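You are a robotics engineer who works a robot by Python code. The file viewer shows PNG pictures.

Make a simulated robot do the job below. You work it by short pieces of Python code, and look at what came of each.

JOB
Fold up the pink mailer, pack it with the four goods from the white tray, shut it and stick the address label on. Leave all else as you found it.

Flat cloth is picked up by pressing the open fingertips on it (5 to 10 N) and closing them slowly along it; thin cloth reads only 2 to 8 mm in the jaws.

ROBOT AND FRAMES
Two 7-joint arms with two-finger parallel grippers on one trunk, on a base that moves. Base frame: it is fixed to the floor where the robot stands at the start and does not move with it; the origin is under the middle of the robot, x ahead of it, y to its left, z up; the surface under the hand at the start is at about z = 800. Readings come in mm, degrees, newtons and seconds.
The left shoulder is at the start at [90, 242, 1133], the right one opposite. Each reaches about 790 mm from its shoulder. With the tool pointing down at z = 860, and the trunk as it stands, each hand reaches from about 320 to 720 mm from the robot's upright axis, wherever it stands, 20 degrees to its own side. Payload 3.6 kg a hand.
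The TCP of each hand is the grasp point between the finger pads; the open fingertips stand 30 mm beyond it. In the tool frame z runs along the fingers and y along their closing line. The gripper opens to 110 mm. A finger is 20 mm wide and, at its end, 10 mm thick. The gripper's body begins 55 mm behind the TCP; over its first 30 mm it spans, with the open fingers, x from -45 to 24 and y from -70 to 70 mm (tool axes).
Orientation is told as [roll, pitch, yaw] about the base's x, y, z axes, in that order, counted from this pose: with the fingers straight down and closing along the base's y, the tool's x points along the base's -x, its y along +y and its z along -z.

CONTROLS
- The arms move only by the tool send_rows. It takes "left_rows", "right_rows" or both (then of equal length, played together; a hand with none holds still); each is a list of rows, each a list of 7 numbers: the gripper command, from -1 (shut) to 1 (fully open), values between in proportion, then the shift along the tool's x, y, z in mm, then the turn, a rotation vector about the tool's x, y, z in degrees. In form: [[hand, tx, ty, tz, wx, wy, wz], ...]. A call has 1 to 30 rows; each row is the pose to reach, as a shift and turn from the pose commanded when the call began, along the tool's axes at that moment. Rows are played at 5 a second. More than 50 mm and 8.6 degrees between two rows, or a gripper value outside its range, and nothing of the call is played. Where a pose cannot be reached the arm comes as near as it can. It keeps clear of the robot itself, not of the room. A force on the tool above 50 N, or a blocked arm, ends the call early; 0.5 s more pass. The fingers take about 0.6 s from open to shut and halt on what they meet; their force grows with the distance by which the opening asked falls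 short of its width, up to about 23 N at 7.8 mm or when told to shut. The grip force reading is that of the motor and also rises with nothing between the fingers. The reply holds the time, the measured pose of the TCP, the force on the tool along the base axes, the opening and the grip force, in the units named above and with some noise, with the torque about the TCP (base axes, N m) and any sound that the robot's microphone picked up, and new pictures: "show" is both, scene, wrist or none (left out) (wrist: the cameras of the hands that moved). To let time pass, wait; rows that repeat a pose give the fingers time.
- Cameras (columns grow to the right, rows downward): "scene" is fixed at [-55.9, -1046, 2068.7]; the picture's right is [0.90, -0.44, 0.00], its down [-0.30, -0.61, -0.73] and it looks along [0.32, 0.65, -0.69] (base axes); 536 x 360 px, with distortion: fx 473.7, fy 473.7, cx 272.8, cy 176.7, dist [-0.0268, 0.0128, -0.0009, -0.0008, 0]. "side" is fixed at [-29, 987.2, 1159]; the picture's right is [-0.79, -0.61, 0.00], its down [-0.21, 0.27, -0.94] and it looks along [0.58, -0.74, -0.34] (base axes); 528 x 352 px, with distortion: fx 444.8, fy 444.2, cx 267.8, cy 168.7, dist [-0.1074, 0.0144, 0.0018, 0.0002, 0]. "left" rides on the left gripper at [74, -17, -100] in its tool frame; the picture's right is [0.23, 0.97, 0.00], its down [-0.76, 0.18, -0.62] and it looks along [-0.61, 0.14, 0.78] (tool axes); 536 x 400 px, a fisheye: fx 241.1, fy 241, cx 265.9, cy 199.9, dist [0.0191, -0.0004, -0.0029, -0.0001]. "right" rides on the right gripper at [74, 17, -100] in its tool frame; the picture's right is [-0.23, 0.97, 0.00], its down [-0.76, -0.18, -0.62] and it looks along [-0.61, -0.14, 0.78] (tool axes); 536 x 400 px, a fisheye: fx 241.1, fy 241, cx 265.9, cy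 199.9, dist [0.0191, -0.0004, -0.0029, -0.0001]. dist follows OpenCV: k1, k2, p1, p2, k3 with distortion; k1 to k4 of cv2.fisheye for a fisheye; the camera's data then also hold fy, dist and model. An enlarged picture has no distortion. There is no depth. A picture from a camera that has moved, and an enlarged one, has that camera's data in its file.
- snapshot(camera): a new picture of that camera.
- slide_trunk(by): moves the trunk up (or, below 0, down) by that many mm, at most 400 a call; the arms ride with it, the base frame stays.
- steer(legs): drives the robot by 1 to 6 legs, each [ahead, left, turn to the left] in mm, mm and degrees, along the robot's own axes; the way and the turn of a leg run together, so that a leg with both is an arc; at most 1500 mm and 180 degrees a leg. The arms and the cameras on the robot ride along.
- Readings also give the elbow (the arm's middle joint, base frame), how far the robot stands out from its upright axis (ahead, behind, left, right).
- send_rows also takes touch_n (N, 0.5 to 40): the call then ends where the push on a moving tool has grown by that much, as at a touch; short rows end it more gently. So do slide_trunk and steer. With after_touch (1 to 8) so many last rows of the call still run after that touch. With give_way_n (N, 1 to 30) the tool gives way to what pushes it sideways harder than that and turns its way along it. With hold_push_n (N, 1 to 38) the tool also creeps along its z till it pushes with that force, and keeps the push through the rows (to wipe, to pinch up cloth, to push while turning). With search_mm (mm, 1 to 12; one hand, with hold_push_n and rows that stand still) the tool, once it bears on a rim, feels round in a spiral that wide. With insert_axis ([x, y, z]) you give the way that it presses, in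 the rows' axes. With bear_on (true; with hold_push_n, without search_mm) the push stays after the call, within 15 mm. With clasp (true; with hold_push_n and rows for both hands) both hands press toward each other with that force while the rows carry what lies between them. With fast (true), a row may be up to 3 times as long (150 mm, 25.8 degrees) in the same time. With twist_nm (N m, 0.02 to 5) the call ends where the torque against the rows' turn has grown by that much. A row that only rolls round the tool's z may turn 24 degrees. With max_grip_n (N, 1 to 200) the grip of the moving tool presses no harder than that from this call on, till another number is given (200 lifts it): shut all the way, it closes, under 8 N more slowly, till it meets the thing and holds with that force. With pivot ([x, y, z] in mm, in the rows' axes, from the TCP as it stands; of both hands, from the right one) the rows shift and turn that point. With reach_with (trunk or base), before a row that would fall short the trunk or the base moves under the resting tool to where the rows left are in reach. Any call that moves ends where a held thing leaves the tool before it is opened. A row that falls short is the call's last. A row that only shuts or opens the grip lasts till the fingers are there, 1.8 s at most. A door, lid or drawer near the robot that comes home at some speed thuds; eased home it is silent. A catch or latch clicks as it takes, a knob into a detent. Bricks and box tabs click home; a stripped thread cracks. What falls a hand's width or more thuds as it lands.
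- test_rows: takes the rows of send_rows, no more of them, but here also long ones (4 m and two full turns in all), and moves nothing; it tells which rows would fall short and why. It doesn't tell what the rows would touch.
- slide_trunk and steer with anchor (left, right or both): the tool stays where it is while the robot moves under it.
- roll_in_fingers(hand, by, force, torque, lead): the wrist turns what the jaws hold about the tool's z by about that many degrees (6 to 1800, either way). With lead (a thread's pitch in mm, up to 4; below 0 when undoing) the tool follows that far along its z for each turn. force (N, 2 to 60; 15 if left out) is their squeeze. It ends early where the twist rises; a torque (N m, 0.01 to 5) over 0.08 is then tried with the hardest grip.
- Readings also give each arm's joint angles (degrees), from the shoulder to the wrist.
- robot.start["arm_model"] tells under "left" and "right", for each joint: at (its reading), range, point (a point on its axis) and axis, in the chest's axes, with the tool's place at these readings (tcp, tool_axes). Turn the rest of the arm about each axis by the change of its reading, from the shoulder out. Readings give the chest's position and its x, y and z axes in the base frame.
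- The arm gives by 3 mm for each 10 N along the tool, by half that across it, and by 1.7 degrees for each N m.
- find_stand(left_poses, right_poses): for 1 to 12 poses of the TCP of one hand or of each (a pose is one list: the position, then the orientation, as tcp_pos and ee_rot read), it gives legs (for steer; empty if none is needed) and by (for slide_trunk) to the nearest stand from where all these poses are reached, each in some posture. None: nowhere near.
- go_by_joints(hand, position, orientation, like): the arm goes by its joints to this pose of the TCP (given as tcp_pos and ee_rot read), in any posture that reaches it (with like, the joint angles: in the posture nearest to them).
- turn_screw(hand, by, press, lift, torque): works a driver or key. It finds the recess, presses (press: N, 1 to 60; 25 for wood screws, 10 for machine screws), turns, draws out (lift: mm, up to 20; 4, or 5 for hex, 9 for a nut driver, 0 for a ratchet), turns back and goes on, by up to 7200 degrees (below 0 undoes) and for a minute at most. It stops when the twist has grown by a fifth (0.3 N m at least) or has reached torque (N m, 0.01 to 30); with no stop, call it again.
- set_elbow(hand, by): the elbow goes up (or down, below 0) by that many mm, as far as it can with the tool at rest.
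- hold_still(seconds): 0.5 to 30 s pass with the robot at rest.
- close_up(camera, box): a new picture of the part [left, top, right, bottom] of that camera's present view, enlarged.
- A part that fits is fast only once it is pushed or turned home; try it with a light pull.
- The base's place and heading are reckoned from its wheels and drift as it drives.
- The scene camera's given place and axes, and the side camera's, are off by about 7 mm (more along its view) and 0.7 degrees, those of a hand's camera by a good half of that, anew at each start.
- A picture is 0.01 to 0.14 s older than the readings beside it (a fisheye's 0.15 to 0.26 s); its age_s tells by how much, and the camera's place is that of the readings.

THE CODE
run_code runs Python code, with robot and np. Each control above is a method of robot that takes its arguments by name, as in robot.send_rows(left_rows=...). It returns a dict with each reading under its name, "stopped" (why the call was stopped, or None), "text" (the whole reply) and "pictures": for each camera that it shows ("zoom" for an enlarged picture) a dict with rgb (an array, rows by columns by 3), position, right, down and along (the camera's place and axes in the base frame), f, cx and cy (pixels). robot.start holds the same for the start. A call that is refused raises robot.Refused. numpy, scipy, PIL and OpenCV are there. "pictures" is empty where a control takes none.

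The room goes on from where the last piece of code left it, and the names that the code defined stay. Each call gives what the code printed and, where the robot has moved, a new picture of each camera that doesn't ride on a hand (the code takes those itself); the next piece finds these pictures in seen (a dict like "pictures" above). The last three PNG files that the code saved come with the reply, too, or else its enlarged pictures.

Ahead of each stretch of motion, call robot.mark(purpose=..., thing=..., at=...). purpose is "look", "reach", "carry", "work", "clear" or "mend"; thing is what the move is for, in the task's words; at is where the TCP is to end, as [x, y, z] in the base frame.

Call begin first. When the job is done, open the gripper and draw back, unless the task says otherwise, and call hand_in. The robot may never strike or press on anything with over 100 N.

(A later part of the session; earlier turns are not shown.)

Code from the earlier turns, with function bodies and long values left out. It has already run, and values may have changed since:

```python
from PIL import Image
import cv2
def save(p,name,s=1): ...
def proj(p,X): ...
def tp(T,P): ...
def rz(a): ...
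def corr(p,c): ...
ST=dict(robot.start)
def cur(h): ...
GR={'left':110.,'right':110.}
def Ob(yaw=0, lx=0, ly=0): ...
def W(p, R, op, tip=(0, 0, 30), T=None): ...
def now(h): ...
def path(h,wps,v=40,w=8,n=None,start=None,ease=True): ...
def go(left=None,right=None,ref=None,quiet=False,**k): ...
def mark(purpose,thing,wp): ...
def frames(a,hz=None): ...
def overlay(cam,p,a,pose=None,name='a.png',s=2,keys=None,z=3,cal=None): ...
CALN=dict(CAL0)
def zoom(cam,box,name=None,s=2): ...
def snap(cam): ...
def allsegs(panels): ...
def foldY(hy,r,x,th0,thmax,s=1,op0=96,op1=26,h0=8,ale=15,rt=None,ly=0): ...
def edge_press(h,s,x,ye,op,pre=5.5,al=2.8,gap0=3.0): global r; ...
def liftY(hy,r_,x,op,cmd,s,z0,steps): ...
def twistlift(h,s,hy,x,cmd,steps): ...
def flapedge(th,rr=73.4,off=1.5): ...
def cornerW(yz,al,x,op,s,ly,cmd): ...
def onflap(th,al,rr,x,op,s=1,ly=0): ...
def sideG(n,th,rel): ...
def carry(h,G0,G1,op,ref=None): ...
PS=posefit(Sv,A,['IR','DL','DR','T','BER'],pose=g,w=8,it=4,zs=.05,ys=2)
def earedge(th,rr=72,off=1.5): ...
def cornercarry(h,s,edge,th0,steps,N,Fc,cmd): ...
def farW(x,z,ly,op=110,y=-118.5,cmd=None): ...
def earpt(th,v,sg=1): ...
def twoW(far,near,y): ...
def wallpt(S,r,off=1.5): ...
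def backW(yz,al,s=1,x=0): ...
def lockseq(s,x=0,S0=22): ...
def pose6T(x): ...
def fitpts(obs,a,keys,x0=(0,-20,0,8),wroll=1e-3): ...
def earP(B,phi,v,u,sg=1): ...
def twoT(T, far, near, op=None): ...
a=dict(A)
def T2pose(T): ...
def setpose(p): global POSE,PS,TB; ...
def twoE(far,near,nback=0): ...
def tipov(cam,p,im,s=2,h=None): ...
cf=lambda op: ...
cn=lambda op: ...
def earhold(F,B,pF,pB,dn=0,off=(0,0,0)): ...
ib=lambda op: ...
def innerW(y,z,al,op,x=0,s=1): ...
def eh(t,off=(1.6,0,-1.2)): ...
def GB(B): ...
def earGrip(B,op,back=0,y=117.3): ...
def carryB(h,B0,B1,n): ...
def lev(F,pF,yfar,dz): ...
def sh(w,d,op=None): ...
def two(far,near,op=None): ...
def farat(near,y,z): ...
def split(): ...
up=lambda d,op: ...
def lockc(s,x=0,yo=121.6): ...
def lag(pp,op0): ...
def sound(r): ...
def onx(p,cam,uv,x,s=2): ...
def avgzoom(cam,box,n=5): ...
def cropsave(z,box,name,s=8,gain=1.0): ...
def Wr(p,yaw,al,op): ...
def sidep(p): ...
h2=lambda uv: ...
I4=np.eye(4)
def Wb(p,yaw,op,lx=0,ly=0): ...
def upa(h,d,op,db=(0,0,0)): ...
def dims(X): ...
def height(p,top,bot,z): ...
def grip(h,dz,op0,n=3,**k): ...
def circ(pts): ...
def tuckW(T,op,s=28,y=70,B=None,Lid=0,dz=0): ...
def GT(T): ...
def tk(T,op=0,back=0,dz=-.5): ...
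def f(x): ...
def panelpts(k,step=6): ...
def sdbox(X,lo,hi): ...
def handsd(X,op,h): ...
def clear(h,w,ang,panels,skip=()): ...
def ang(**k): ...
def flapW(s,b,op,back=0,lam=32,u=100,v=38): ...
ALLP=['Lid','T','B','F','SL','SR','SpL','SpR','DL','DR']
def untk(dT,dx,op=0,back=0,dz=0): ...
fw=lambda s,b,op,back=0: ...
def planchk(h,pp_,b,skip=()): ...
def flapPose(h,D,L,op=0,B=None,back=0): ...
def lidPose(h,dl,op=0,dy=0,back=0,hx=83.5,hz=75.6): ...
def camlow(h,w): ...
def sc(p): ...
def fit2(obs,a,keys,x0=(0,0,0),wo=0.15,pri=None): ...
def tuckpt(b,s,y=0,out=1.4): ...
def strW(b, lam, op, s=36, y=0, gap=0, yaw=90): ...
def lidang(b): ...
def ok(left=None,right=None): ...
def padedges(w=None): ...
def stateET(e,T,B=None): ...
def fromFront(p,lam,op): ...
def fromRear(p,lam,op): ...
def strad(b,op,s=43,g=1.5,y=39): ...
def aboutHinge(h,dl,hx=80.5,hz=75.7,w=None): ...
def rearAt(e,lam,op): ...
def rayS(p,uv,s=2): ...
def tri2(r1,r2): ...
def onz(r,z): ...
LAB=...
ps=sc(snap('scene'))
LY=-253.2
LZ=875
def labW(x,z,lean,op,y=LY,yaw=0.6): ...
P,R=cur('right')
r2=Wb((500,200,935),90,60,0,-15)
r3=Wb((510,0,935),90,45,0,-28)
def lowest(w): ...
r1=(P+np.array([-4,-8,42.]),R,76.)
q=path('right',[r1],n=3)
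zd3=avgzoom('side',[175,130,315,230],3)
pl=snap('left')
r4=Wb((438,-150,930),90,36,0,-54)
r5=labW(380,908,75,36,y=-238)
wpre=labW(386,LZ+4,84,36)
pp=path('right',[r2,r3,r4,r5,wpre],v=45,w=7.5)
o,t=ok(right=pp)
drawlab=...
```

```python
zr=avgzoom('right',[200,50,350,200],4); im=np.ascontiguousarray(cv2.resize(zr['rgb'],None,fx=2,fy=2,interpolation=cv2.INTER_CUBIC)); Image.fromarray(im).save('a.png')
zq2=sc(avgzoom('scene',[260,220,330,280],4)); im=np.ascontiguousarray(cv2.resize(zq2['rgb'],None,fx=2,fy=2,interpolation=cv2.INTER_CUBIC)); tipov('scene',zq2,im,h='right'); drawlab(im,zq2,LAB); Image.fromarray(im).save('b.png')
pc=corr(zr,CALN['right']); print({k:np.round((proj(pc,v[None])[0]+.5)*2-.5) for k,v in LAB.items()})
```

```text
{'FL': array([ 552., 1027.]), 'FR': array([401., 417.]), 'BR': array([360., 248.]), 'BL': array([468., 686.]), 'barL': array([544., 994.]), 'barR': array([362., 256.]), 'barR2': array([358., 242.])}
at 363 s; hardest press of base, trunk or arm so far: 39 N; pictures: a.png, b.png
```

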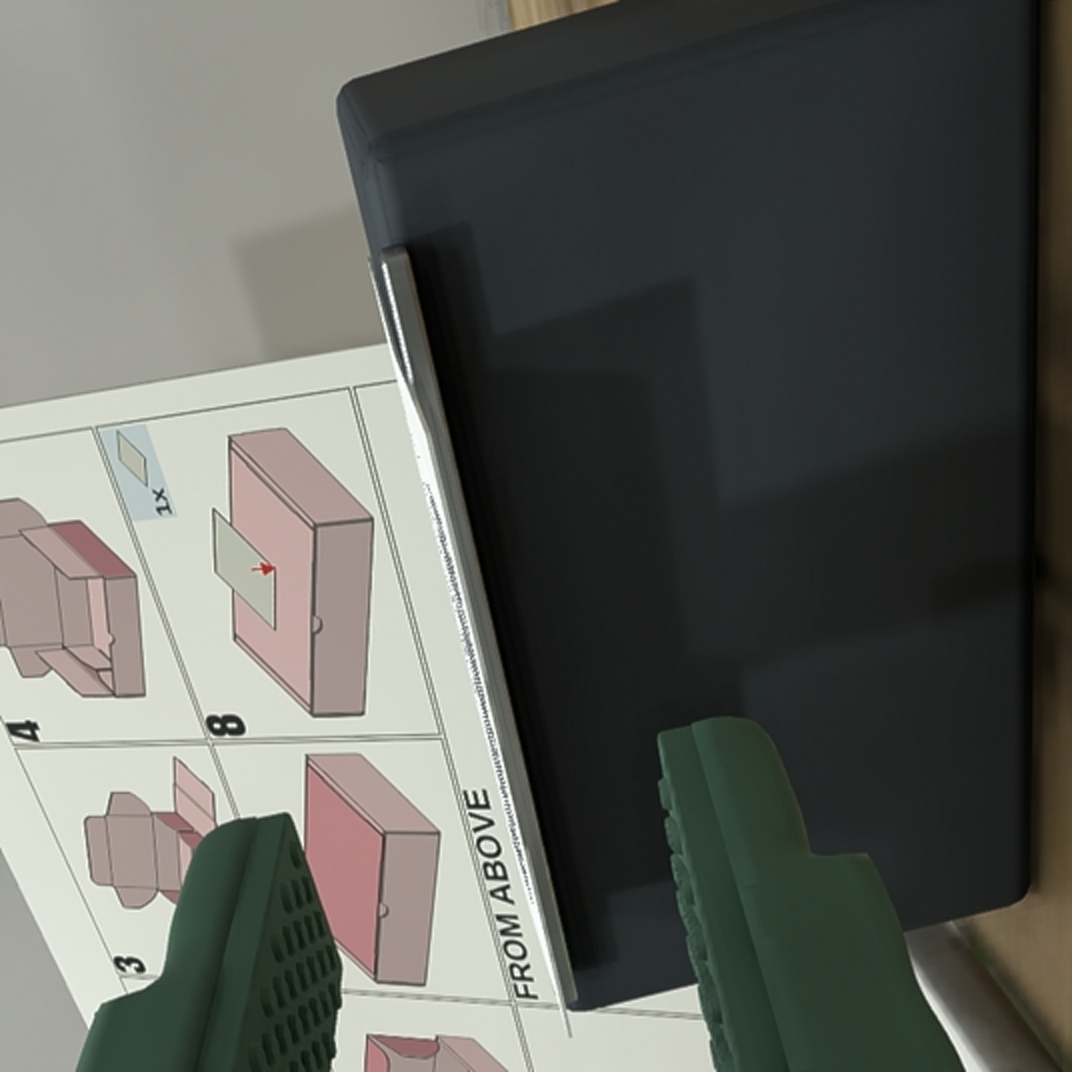

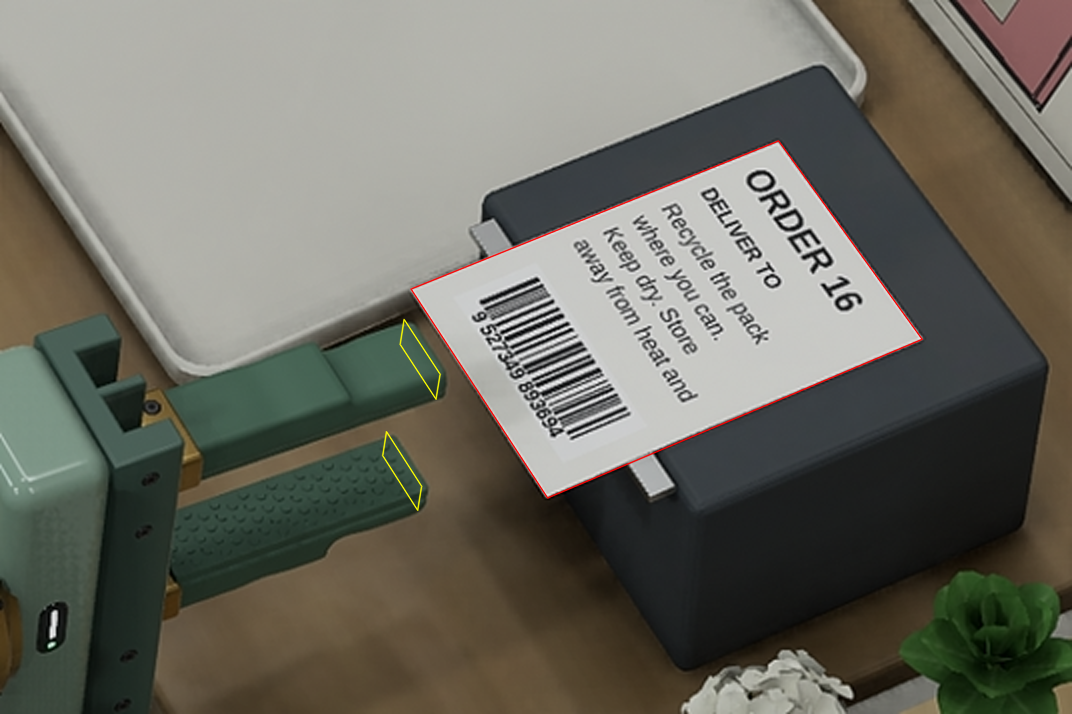

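```python
wg=labW(421,872.6,86,20)
q=path('right',[wg],n=4)
q=q+[(wg[0],wg[1],0.)]*3
print(lowest(wg))
mark('reach','address label',wg)
r=go(right=q,touch_n=10)
P,R=cur('right'); print(P+R@[0,0,30])
zr=zoom('right',[200,50,380,230],'a.png',2)
zq2=sc(zoom('scene',[260,220,330,280],'b.png',2))
```

```text
808.699816750063
l [637.9 407.  892.2] [ -0.9 -11.6 -92.7] F [ 0.6  0.7 -0.1] T [0.03, 0.01, 0.01] op 0.1 16.2 q [ 108   19 -112   65  137  -80  -30]
r [ 392.7 -253.7  879.8] [-86.    0.1  90.8] F [-0.6  0.6  0.1] T [0.05, 0.01, 0.06] op 0.1 22.9 q [ 138  140 -142  108   -8   22  -40]
clock: 366.0 |right joints allow a turn about the tool's z of: [240.0, -160.0] |hardest press of base, trunk or arm so far: 39 N |stops so far: 2, the hardest at 52 N |stopped in row 5 (right hand): the force on the tool changed by as much as was asked; the commanded pose now lies on the row's line, as far along as the tool got
  tips in box: ('l', array([94. , 61.1, 62.1])) ('r', array([ -93.8, -601.3,   77. ]))
[ 422.6 -253.3  877.7]
at 366 s; hardest press of base, trunk or arm so far: 39 N; pictures: scene, side, a.png, b.png
```

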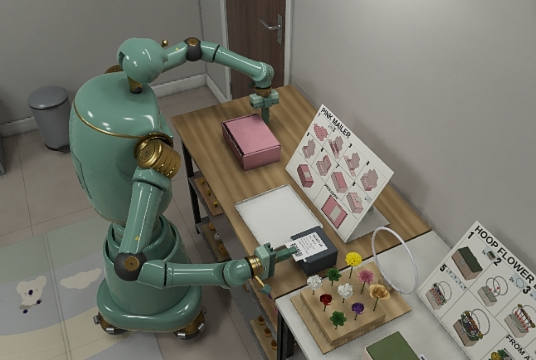

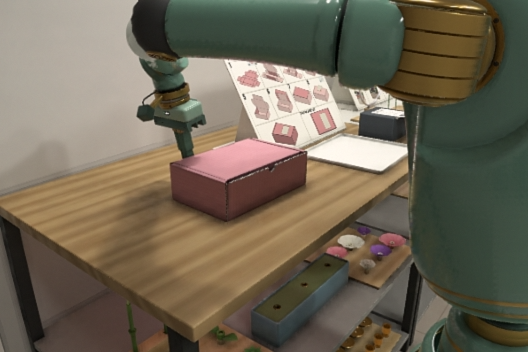

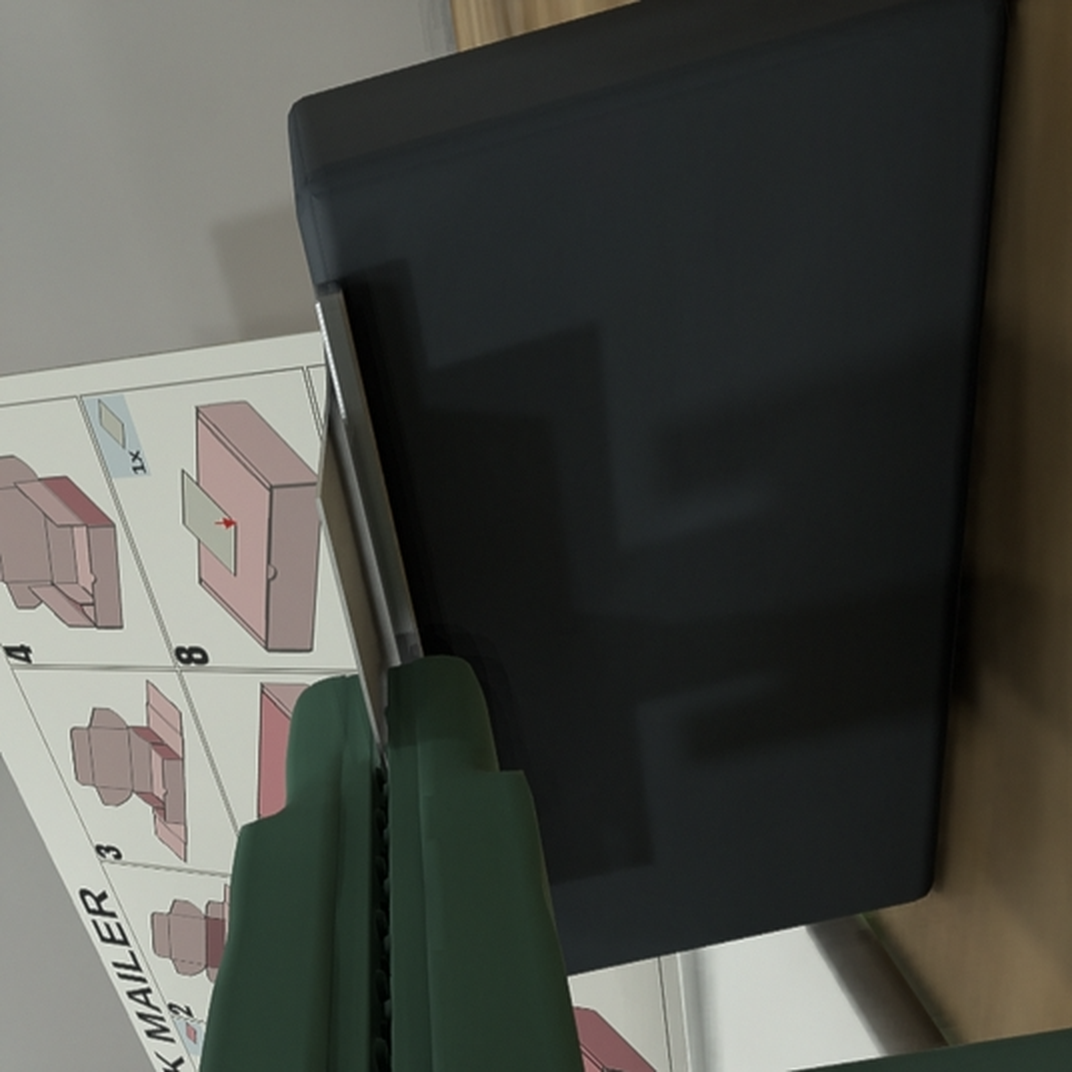

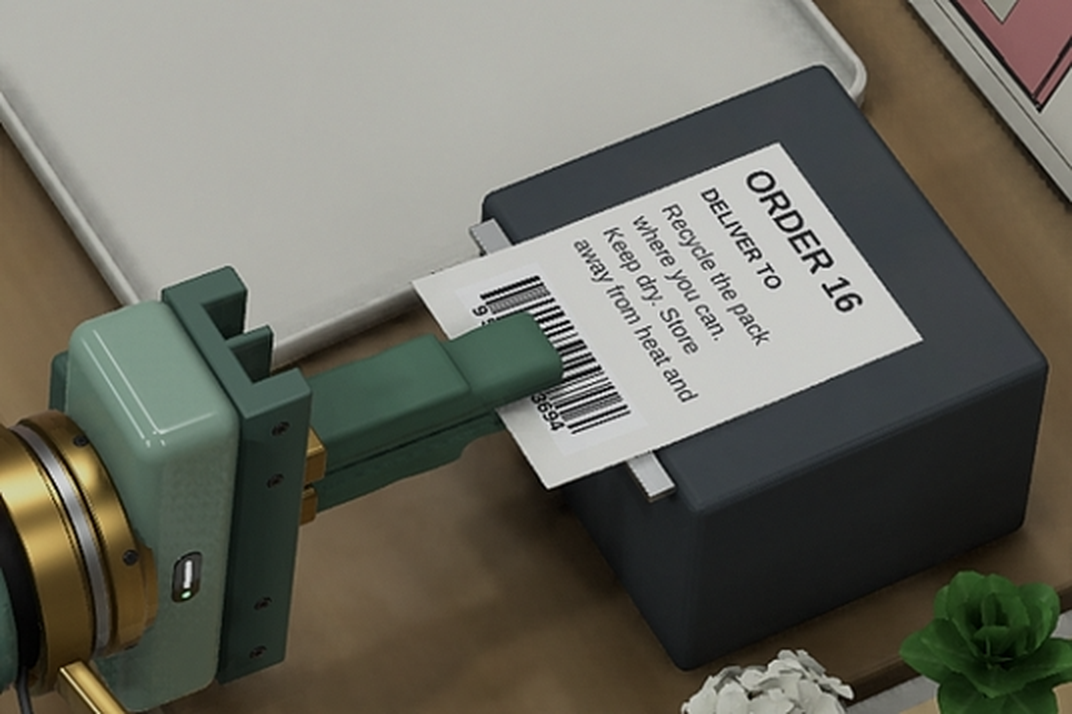

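```python
GR['right']=0.
t0=P+R@[0,0,30]
wl=labW(t0[0]+12,t0[2]+50,79,0,y=t0[1])
q=path('right',[wl],n=8)
mark('work','address label',wl)
r=go(right=q,touch_n=5)
P,R=cur('right'); print(P+R@[0,0,30])
zr=zoom('right',[180,30,400,250],'a.png',2)
zq2=sc(zoom('scene',[260,210,340,280],'b.png',2))
```

```text
l [638.1 406.9 892.1] [ -1.1 -11.6 -92.6] F [-0.8 -0.2  0.7] T [0.0, -0.02, 0.01] op 0.1 16.5 q [ 108   19 -112   65  137  -80  -30]
r [ 405.3 -253.7  931.1] [-79.    0.2  90.8] F [-0.2 -0.4  0.2] T [0.0, 0.01, 0.0] op 0.1 23.0 q [ 123  131 -129  117   -1    9  -28]
clock: 368.6 |right joints allow a turn about the tool's z of: [280.0, -210.0] |hardest press of base, trunk or arm so far: 39 N |stops so far: 2, the hardest at 52 N
  tips in box: ('l', array([94.1, 61.1, 62. ])) ('r', array([ -81.6, -600.9,  124.7]))
[ 434.7 -253.3  925.4]
at 369 s; hardest press of base, trunk or arm so far: 39 N; pictures: scene, side, a.png, b.png
```

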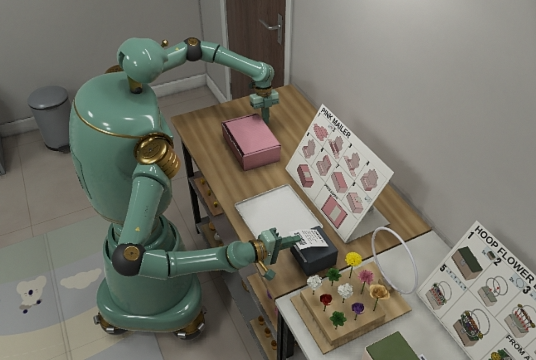

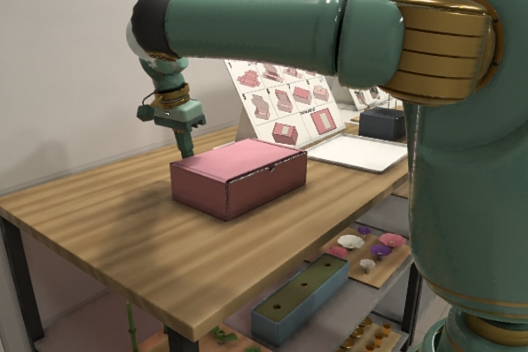

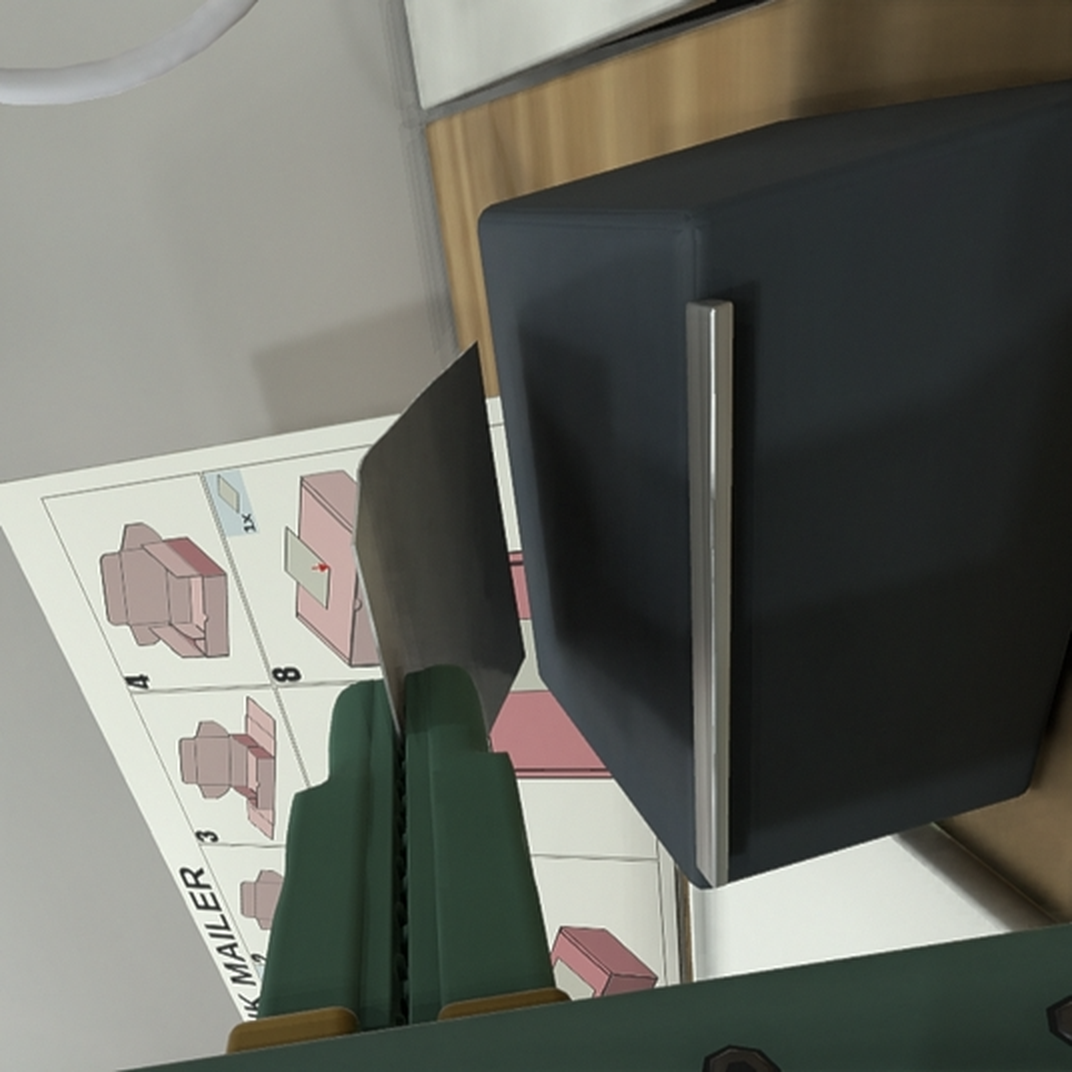

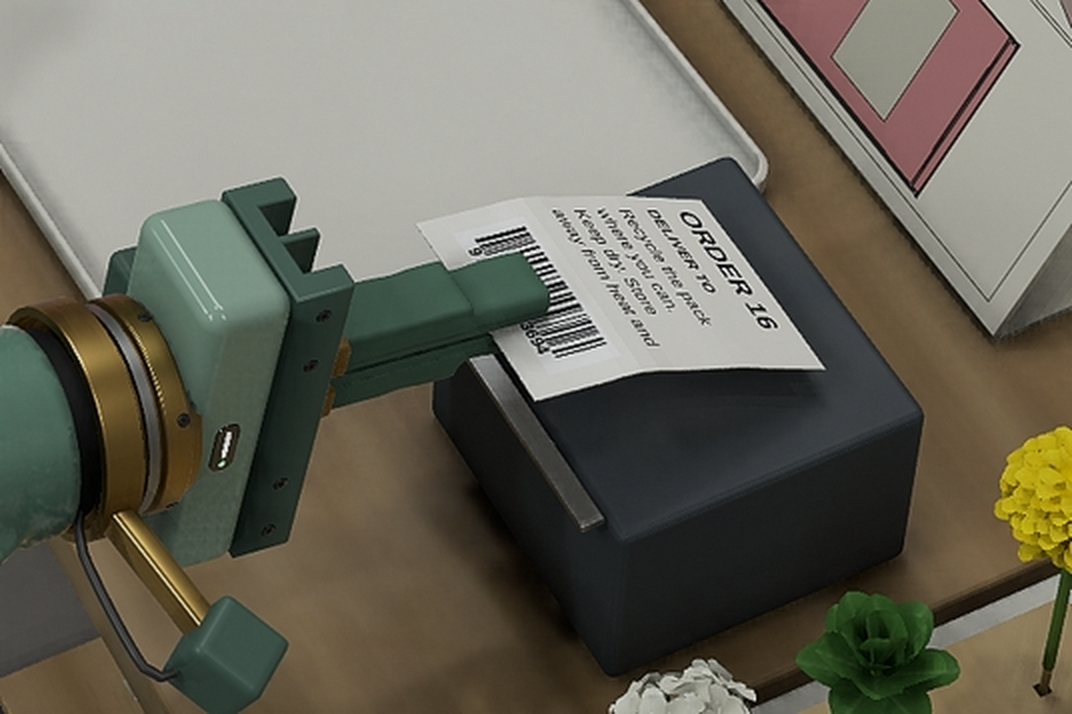

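```python
pc=corr(zr,CALN['right']); zq2c=dict(zq2); zq2c['position']=zq2['position']+[-2,0,-1]
LT={}
for n,u1,u2 in[('BR',(476,341),(824,369)),('BL',(525,657),(699,197)),('J1R',(362,464),(638,374)),('FR',(355,538),(535,401))]:
    X,e=tri2(rayS(pc,u1),rayS(zq2c,u2)); LT[n]=(X-P)@R; print(n,X,e,'tool',LT[n])
print(R)
```

```text
BR [ 519.3 -291.1  884.7] [0.4, 0.4] tool [ 38.8  24.  120.2]
BL [ 519.6 -213.9  884.3] [0.2, 0.1] tool [-38.3  23.8 121.6]
J1R [ 450.3 -291.6  921.6] [0.6, 0.6] tool [38.5  0.9 45.5]
FR [ 415.  -292.1  928.4] [0.1, 0.1] tool [38.5  1.1  9.5]
[[ 0.  -0.2  1. ]
 [-1.  -0.   0. ]
 [ 0.  -1.  -0.2]]
at 369 s; hardest press of base, trunk or arm so far: 39 N; pictures: none, as the robot has not moved
```

```python
a.update(T=84)
M=frames(a); XH=tp(M['Lid'],(150.5,0,1.5))[0]; XC=tp(M['Lid'],(299,0,1.5))[0]; XM=(XH+XC)/2; ZL=77.2
print(XM)
FAR=np.array([0,24,121.])
def plc(lean,far_x,far_z,y=0): return W((far_x,y,far_z),Ob(90,0,-lean),0,FAR)
def tipW(x,z,lean,op,y=0): return W((x,y,z),Ob(90,0,-lean),op)
wh=plc(83,XM+57,ZL+14)
c1=Wb((470,-170,948),90,0,0,-74); c2=Wb((535,0,955),90,0,0,-66); c3=Wb((540,200,950),90,0,0,-70)
pr_=path('right',[c1,c2,c3,wh],v=42,w=7)
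far=[w[0]+w[1]@FAR for w in pr_]; print(np.round(far)[::2])
lh=W((XM+38,0,135),Ob(-90,0,0),0)
pl0=path('left',[W((99,58,100),Ob(-90,-10,2),0),W((80,35,128),Ob(-90,-5,0),0),lh],v=25,w=6)
pl_=[now('left')]*(len(pr_)-len(pl0)-2)+pl0
print(len(pr_),ok(pl_,pr_)[1]); print(planchk('left',pl0,a),planchk('right',pr_,a))
wdown=tipW(XM+57-92,ZL+13,77,0); wout=tipW(XM+57-92-30,ZL+24,72,12); wup=tipW(-75,135,60,12)
lp=W((XM+38,0,ZL),Ob(-90,0,0),0)
print(ok(pl_+[pl_[-1]]*4+[lp]*3,pr_+[plc(82,XM+57,ZL),wdown,wdown,wout,wup])[1])
print(clear('right',wdown,a,ALLP),lowest(wdown))
```

```text
6.296990873938853
[[ 527. -234.  888.]
 [ 554. -160.  900.]
 [ 581.  -83.  898.]
 [ 607.   -5.  896.]
 [ 612.   79.  896.]
 [ 616.  162.  896.]
 [ 614.  243.  895.]
 [ 606.  322.  892.]]
16 every row is in reach
(0, (2.2, 'B', 'tip-'), [2.2, 17.3, 32.6, 47.4, 52.6, 56.0, 57.8]) (13, (28.9, 'F', 'body'), [430.8, 392.8, 355.1, 315.9, 277.5, 240.4, 205.1, 167.9, 132.5, 94.7, 59.8, 39.4, 31.4, 28.9, 31.5, 32.8])
right hand would fall short: row 21 (row 21: the arm would meet the robot's body; short by 42.0 mm and 12.0 degrees; another posture of the arm reaches the last pose; with reach_with the robot looks for a place from which the rows are in reach)
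(-0.1, 'Lid', 'fin+') 841.8128895727594
at 369 s; hardest press of base, trunk or arm so far: 39 N; pictures: scene, side
```

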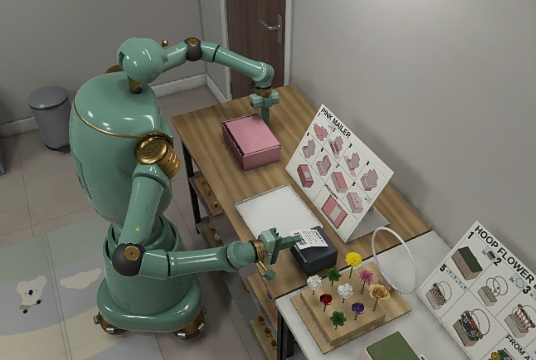

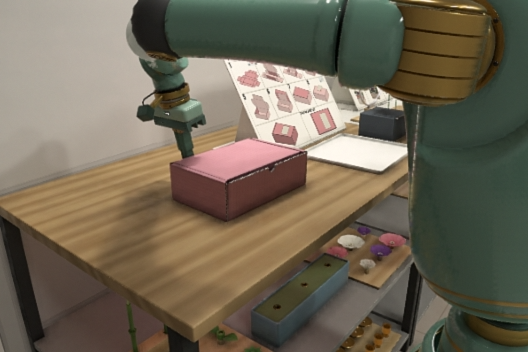

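```python
wh=plc(83,XM+57,ZL+20)
c0=labW(442,945,77,0,y=-235)
c1=Wb((472,-160,960),90,0,0,-74); c2=Wb((535,0,966),90,0,0,-66); c3=Wb((540,200,962),90,0,0,-71)
pr_=path('right',[c0,c1,c2,c3,wh],v=40,w=7)
lh=W((XM+38,0,140),Ob(-90,0,0),0)
pl0=path('left',[W((101,58,102),Ob(-90,-10,2),0),W((82,35,132),Ob(-90,-5,0),0),lh],v=25,w=6)
pl_=[now('left')]*(len(pr_)-len(pl0)-2)+pl0
o,t=ok(pl_,pr_); print(len(pr_),t,np.round([ (w[0]+w[1]@FAR)[2] for w in pr_]))
if o:
    mark('carry','address label',wh)
    r=go(pl_,pr_); print(ST['right_elbow'])
    zd=avgzoom('side',[150,90,330,240],3); overlay('side',zd,a,pose=PS,name='a.png',s=2,z=0,keys=['F','SL','Lid'])
    pl=snap('left'); overlay('left',pl,a,name='b.png',s=2,z=0,keys=['F','SL','SR','B','Lid'])
    pr=snap('right'); overlay('right',pr,a,name='c.png',s=2,z=0,keys=['F','SL','SR','B','Lid'])
```

```text
17 every row is in reach [896. 905. 910. 911. 910. 909. 908. 907. 908. 908. 909. 909. 909. 905. 902. 899. 898.]
l [583.8 343.  969.2] [  0.4   0.  -92.4] F [ 0.4 -0.2 -0.5] T [-0.01, 0.0, 0.01] op 0.1 16.5 q [ 123   11 -116   77  140  -88   -8]
r [487.6 346.2 938.6] [-83.1   0.   87.8] F [-0.9 -0.1 -0.6] T [-0.04, -0.01, 0.01] op 0.1 22.7 q [  76    0 -103  111   46 -155   72]
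clock: 373.0 |left joints allow a turn about the tool's z of: [200.0, -200.0] |right joints allow a turn about the tool's z of: [180.0, -280.0] |hardest press of base, trunk or arm so far: 39 N |stops so far: 2, the hardest at 52 N
  tips in box: ('l', array([ 43.2,   1. , 138.5])) ('r', array([-23.4,   0.4, 134.3]))
[370.7, 76.8, 992.3]
at 373 s; hardest press of base, trunk or arm so far: 39 N; pictures: scene, side, a.png, b.png, c.png
```

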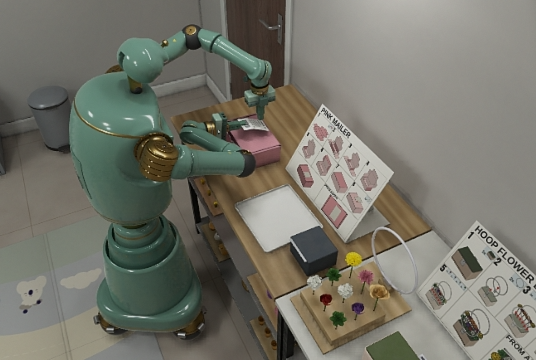

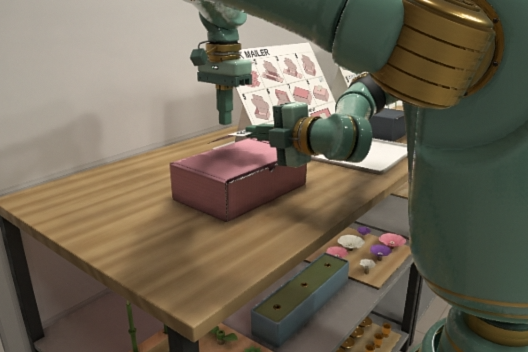

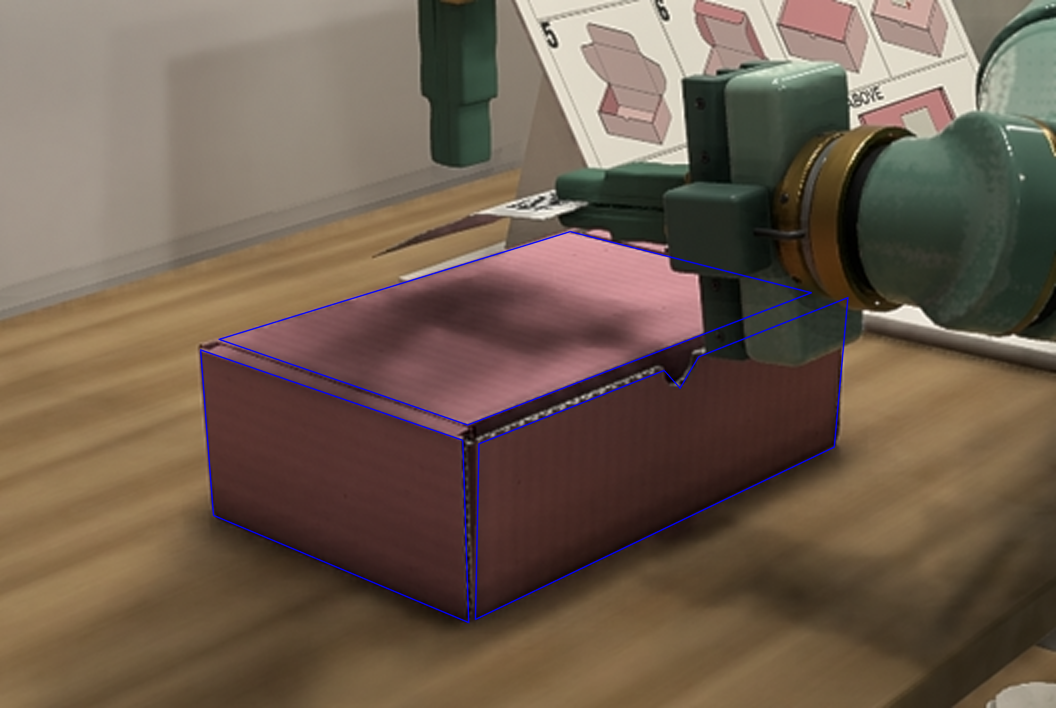

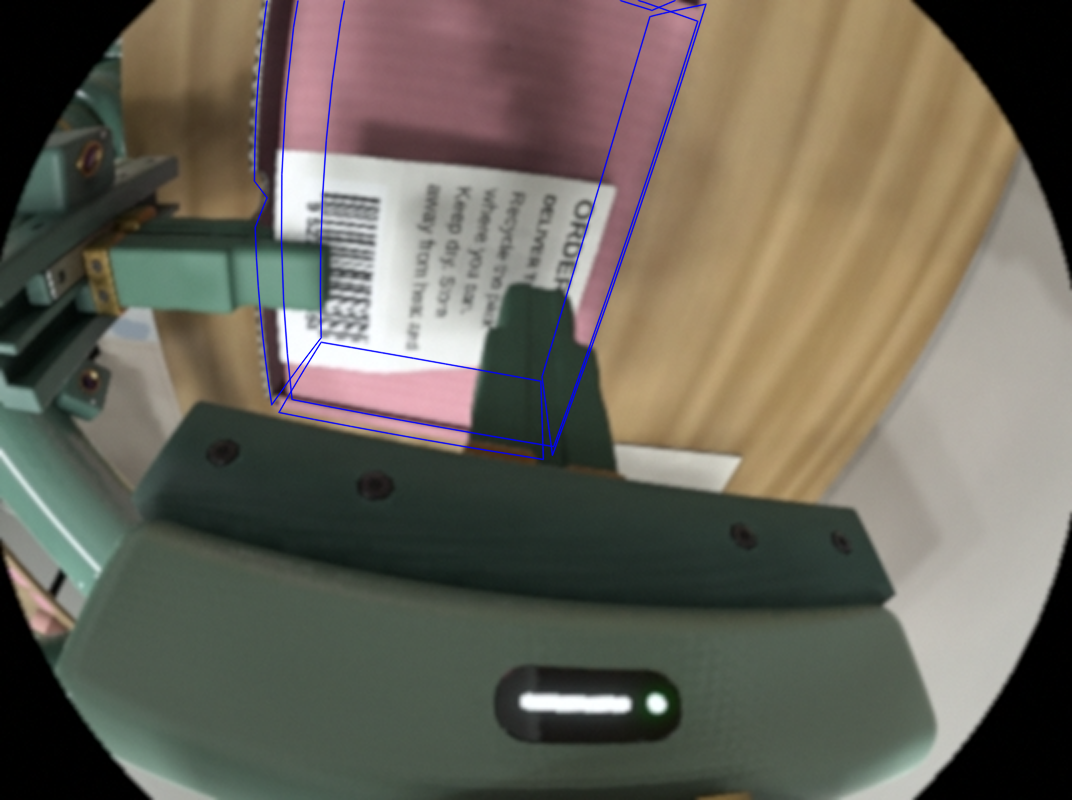

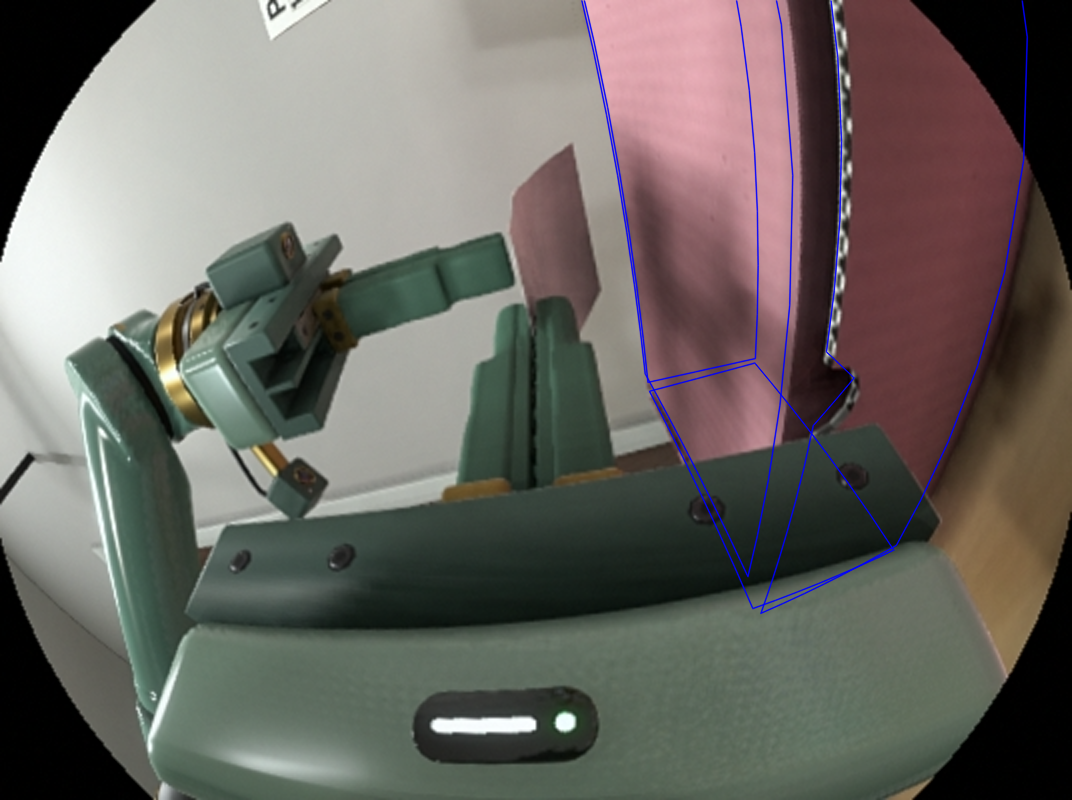

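```python
zl=avgzoom('left',[110,0,370,240],3); overlay('left',zl,a,name='a.png',s=2,z=0,keys=['SpL','SpR','Lid'])
zs=sc(avgzoom('scene',[210,100,295,175],3)); overlay('scene',zs,a,name='b.png',s=2,z=0,keys=['SpL','SpR','Lid','SR'])
```

```text
at 373 s; hardest press of base, trunk or arm so far: 39 N; pictures: a.png, b.png
```

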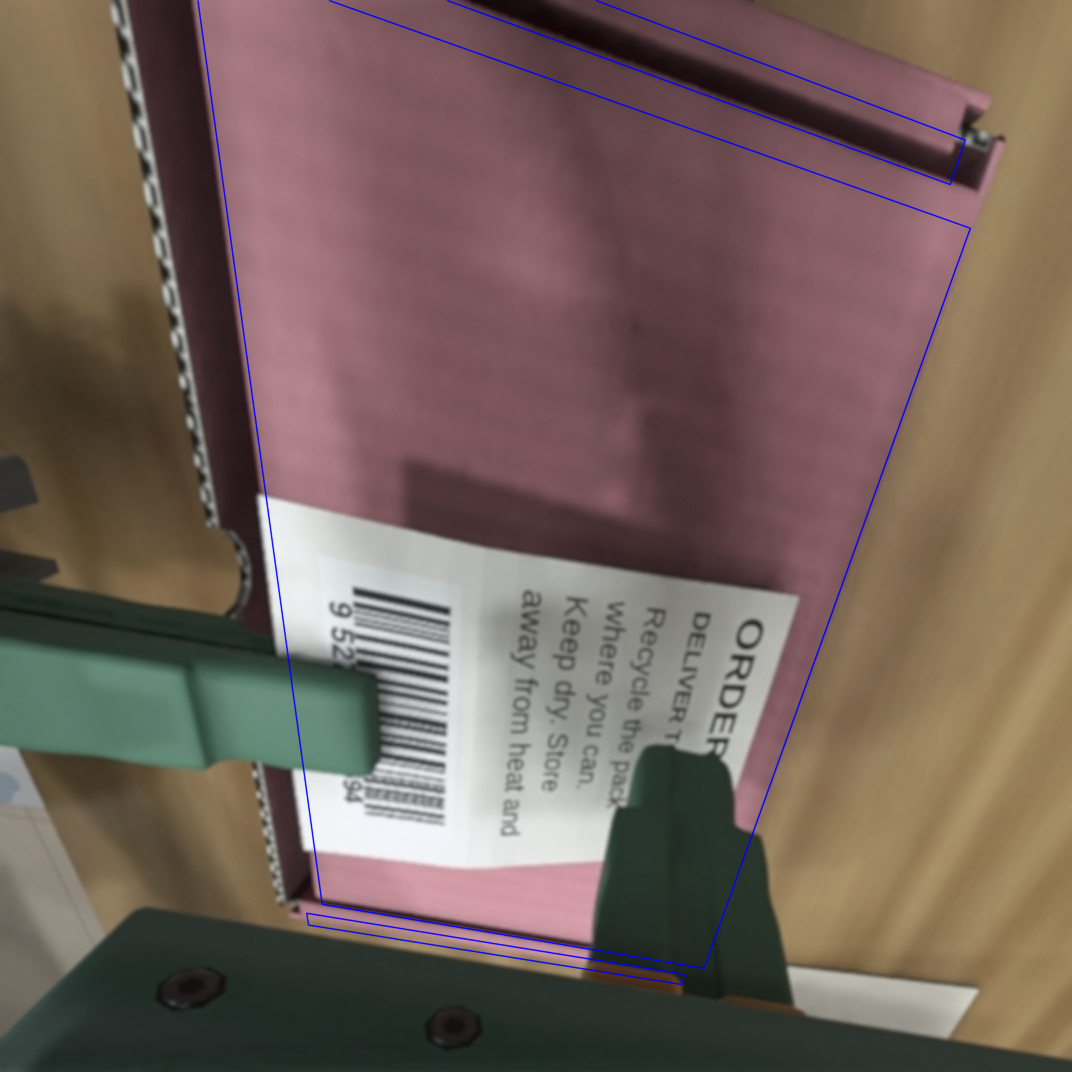

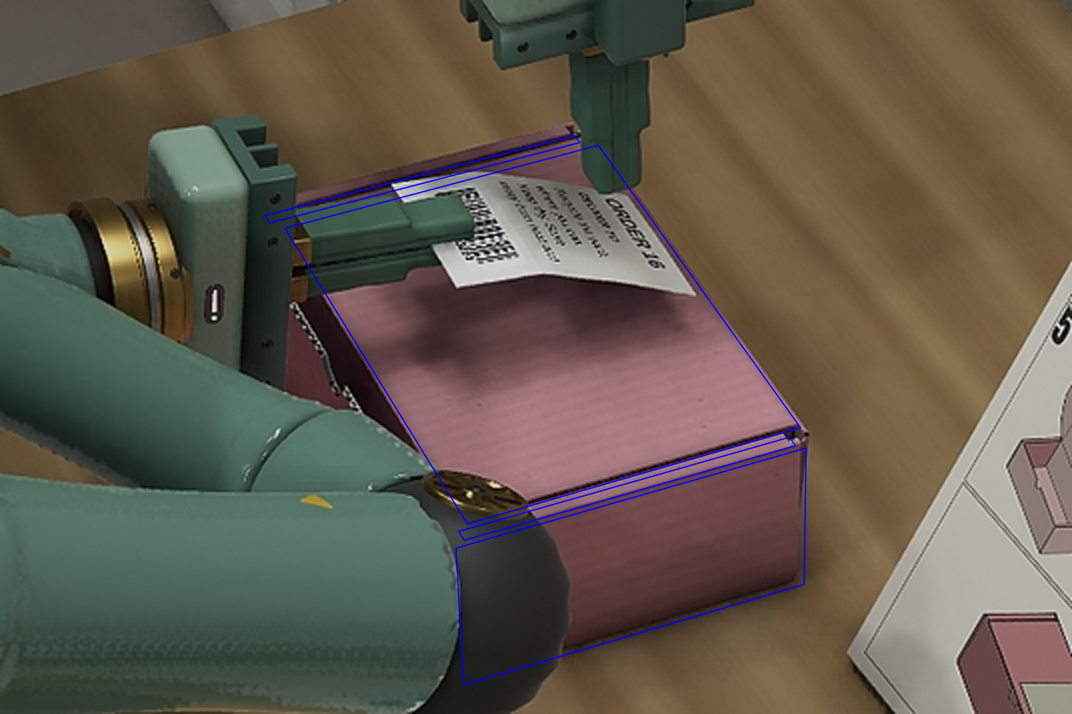

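```python
YL=3
wt=plc(82,XM+57,ZL+0.5,y=YL); wdown=tipW(XM+57-92,ZL+14.5,76,0,y=YL)
pr_=path('right',[wt,wdown],n=8)
pl_=[now('left')]*2+path('left',[W((XM+39,YL,ZL+14),Ob(-90,0,0),0)],n=6)
o,t=ok(pl_,pr_); print(t)
if o:
    mark('carry','address label',wdown)
    r=go(pl_,pr_)
    zd=avgzoom('side',[180,110,300,200],3); save(zd,'a.png',2)
    zl=zoom('left',[110,0,370,240]); overlay('left',zl,a,name='b.png',s=2,z=0,keys=['Lid'])
    zr=zoom('right',[180,20,400,240],'c.png',2)
```

```text
every row is in reach
l [587.9 343.6 922.9] [ -0.1  -0.1 -92.5] F [-0.5  0.3 -0.2] T [-0.02, -0.02, 0.01] op 0.1 15.9 q [ 117   10 -116   76  135  -84   -9]
r [484.  349.5 900.6] [-75.7  -0.1  87.5] F [ 0.5 -0.3  0.2] T [0.04, -0.01, -0.04] op 0.1 23.0 q [  75    0 -104  108   48 -150   72]
clock: 375.1 |left joints allow a turn about the tool's z of: [180.0, -200.0] |right joints allow a turn about the tool's z of: [170.0, -270.0] |hardest press of base, trunk or arm so far: 39 N |stops so far: 2, the hardest at 52 N
  tips in box: ('l', array([47.1,  1.7, 92.2])) ('r', array([-27.9,   3.4,  92.5]))
at 375 s; hardest press of base, trunk or arm so far: 39 N; pictures: scene, side, a.png, b.png, c.png
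```

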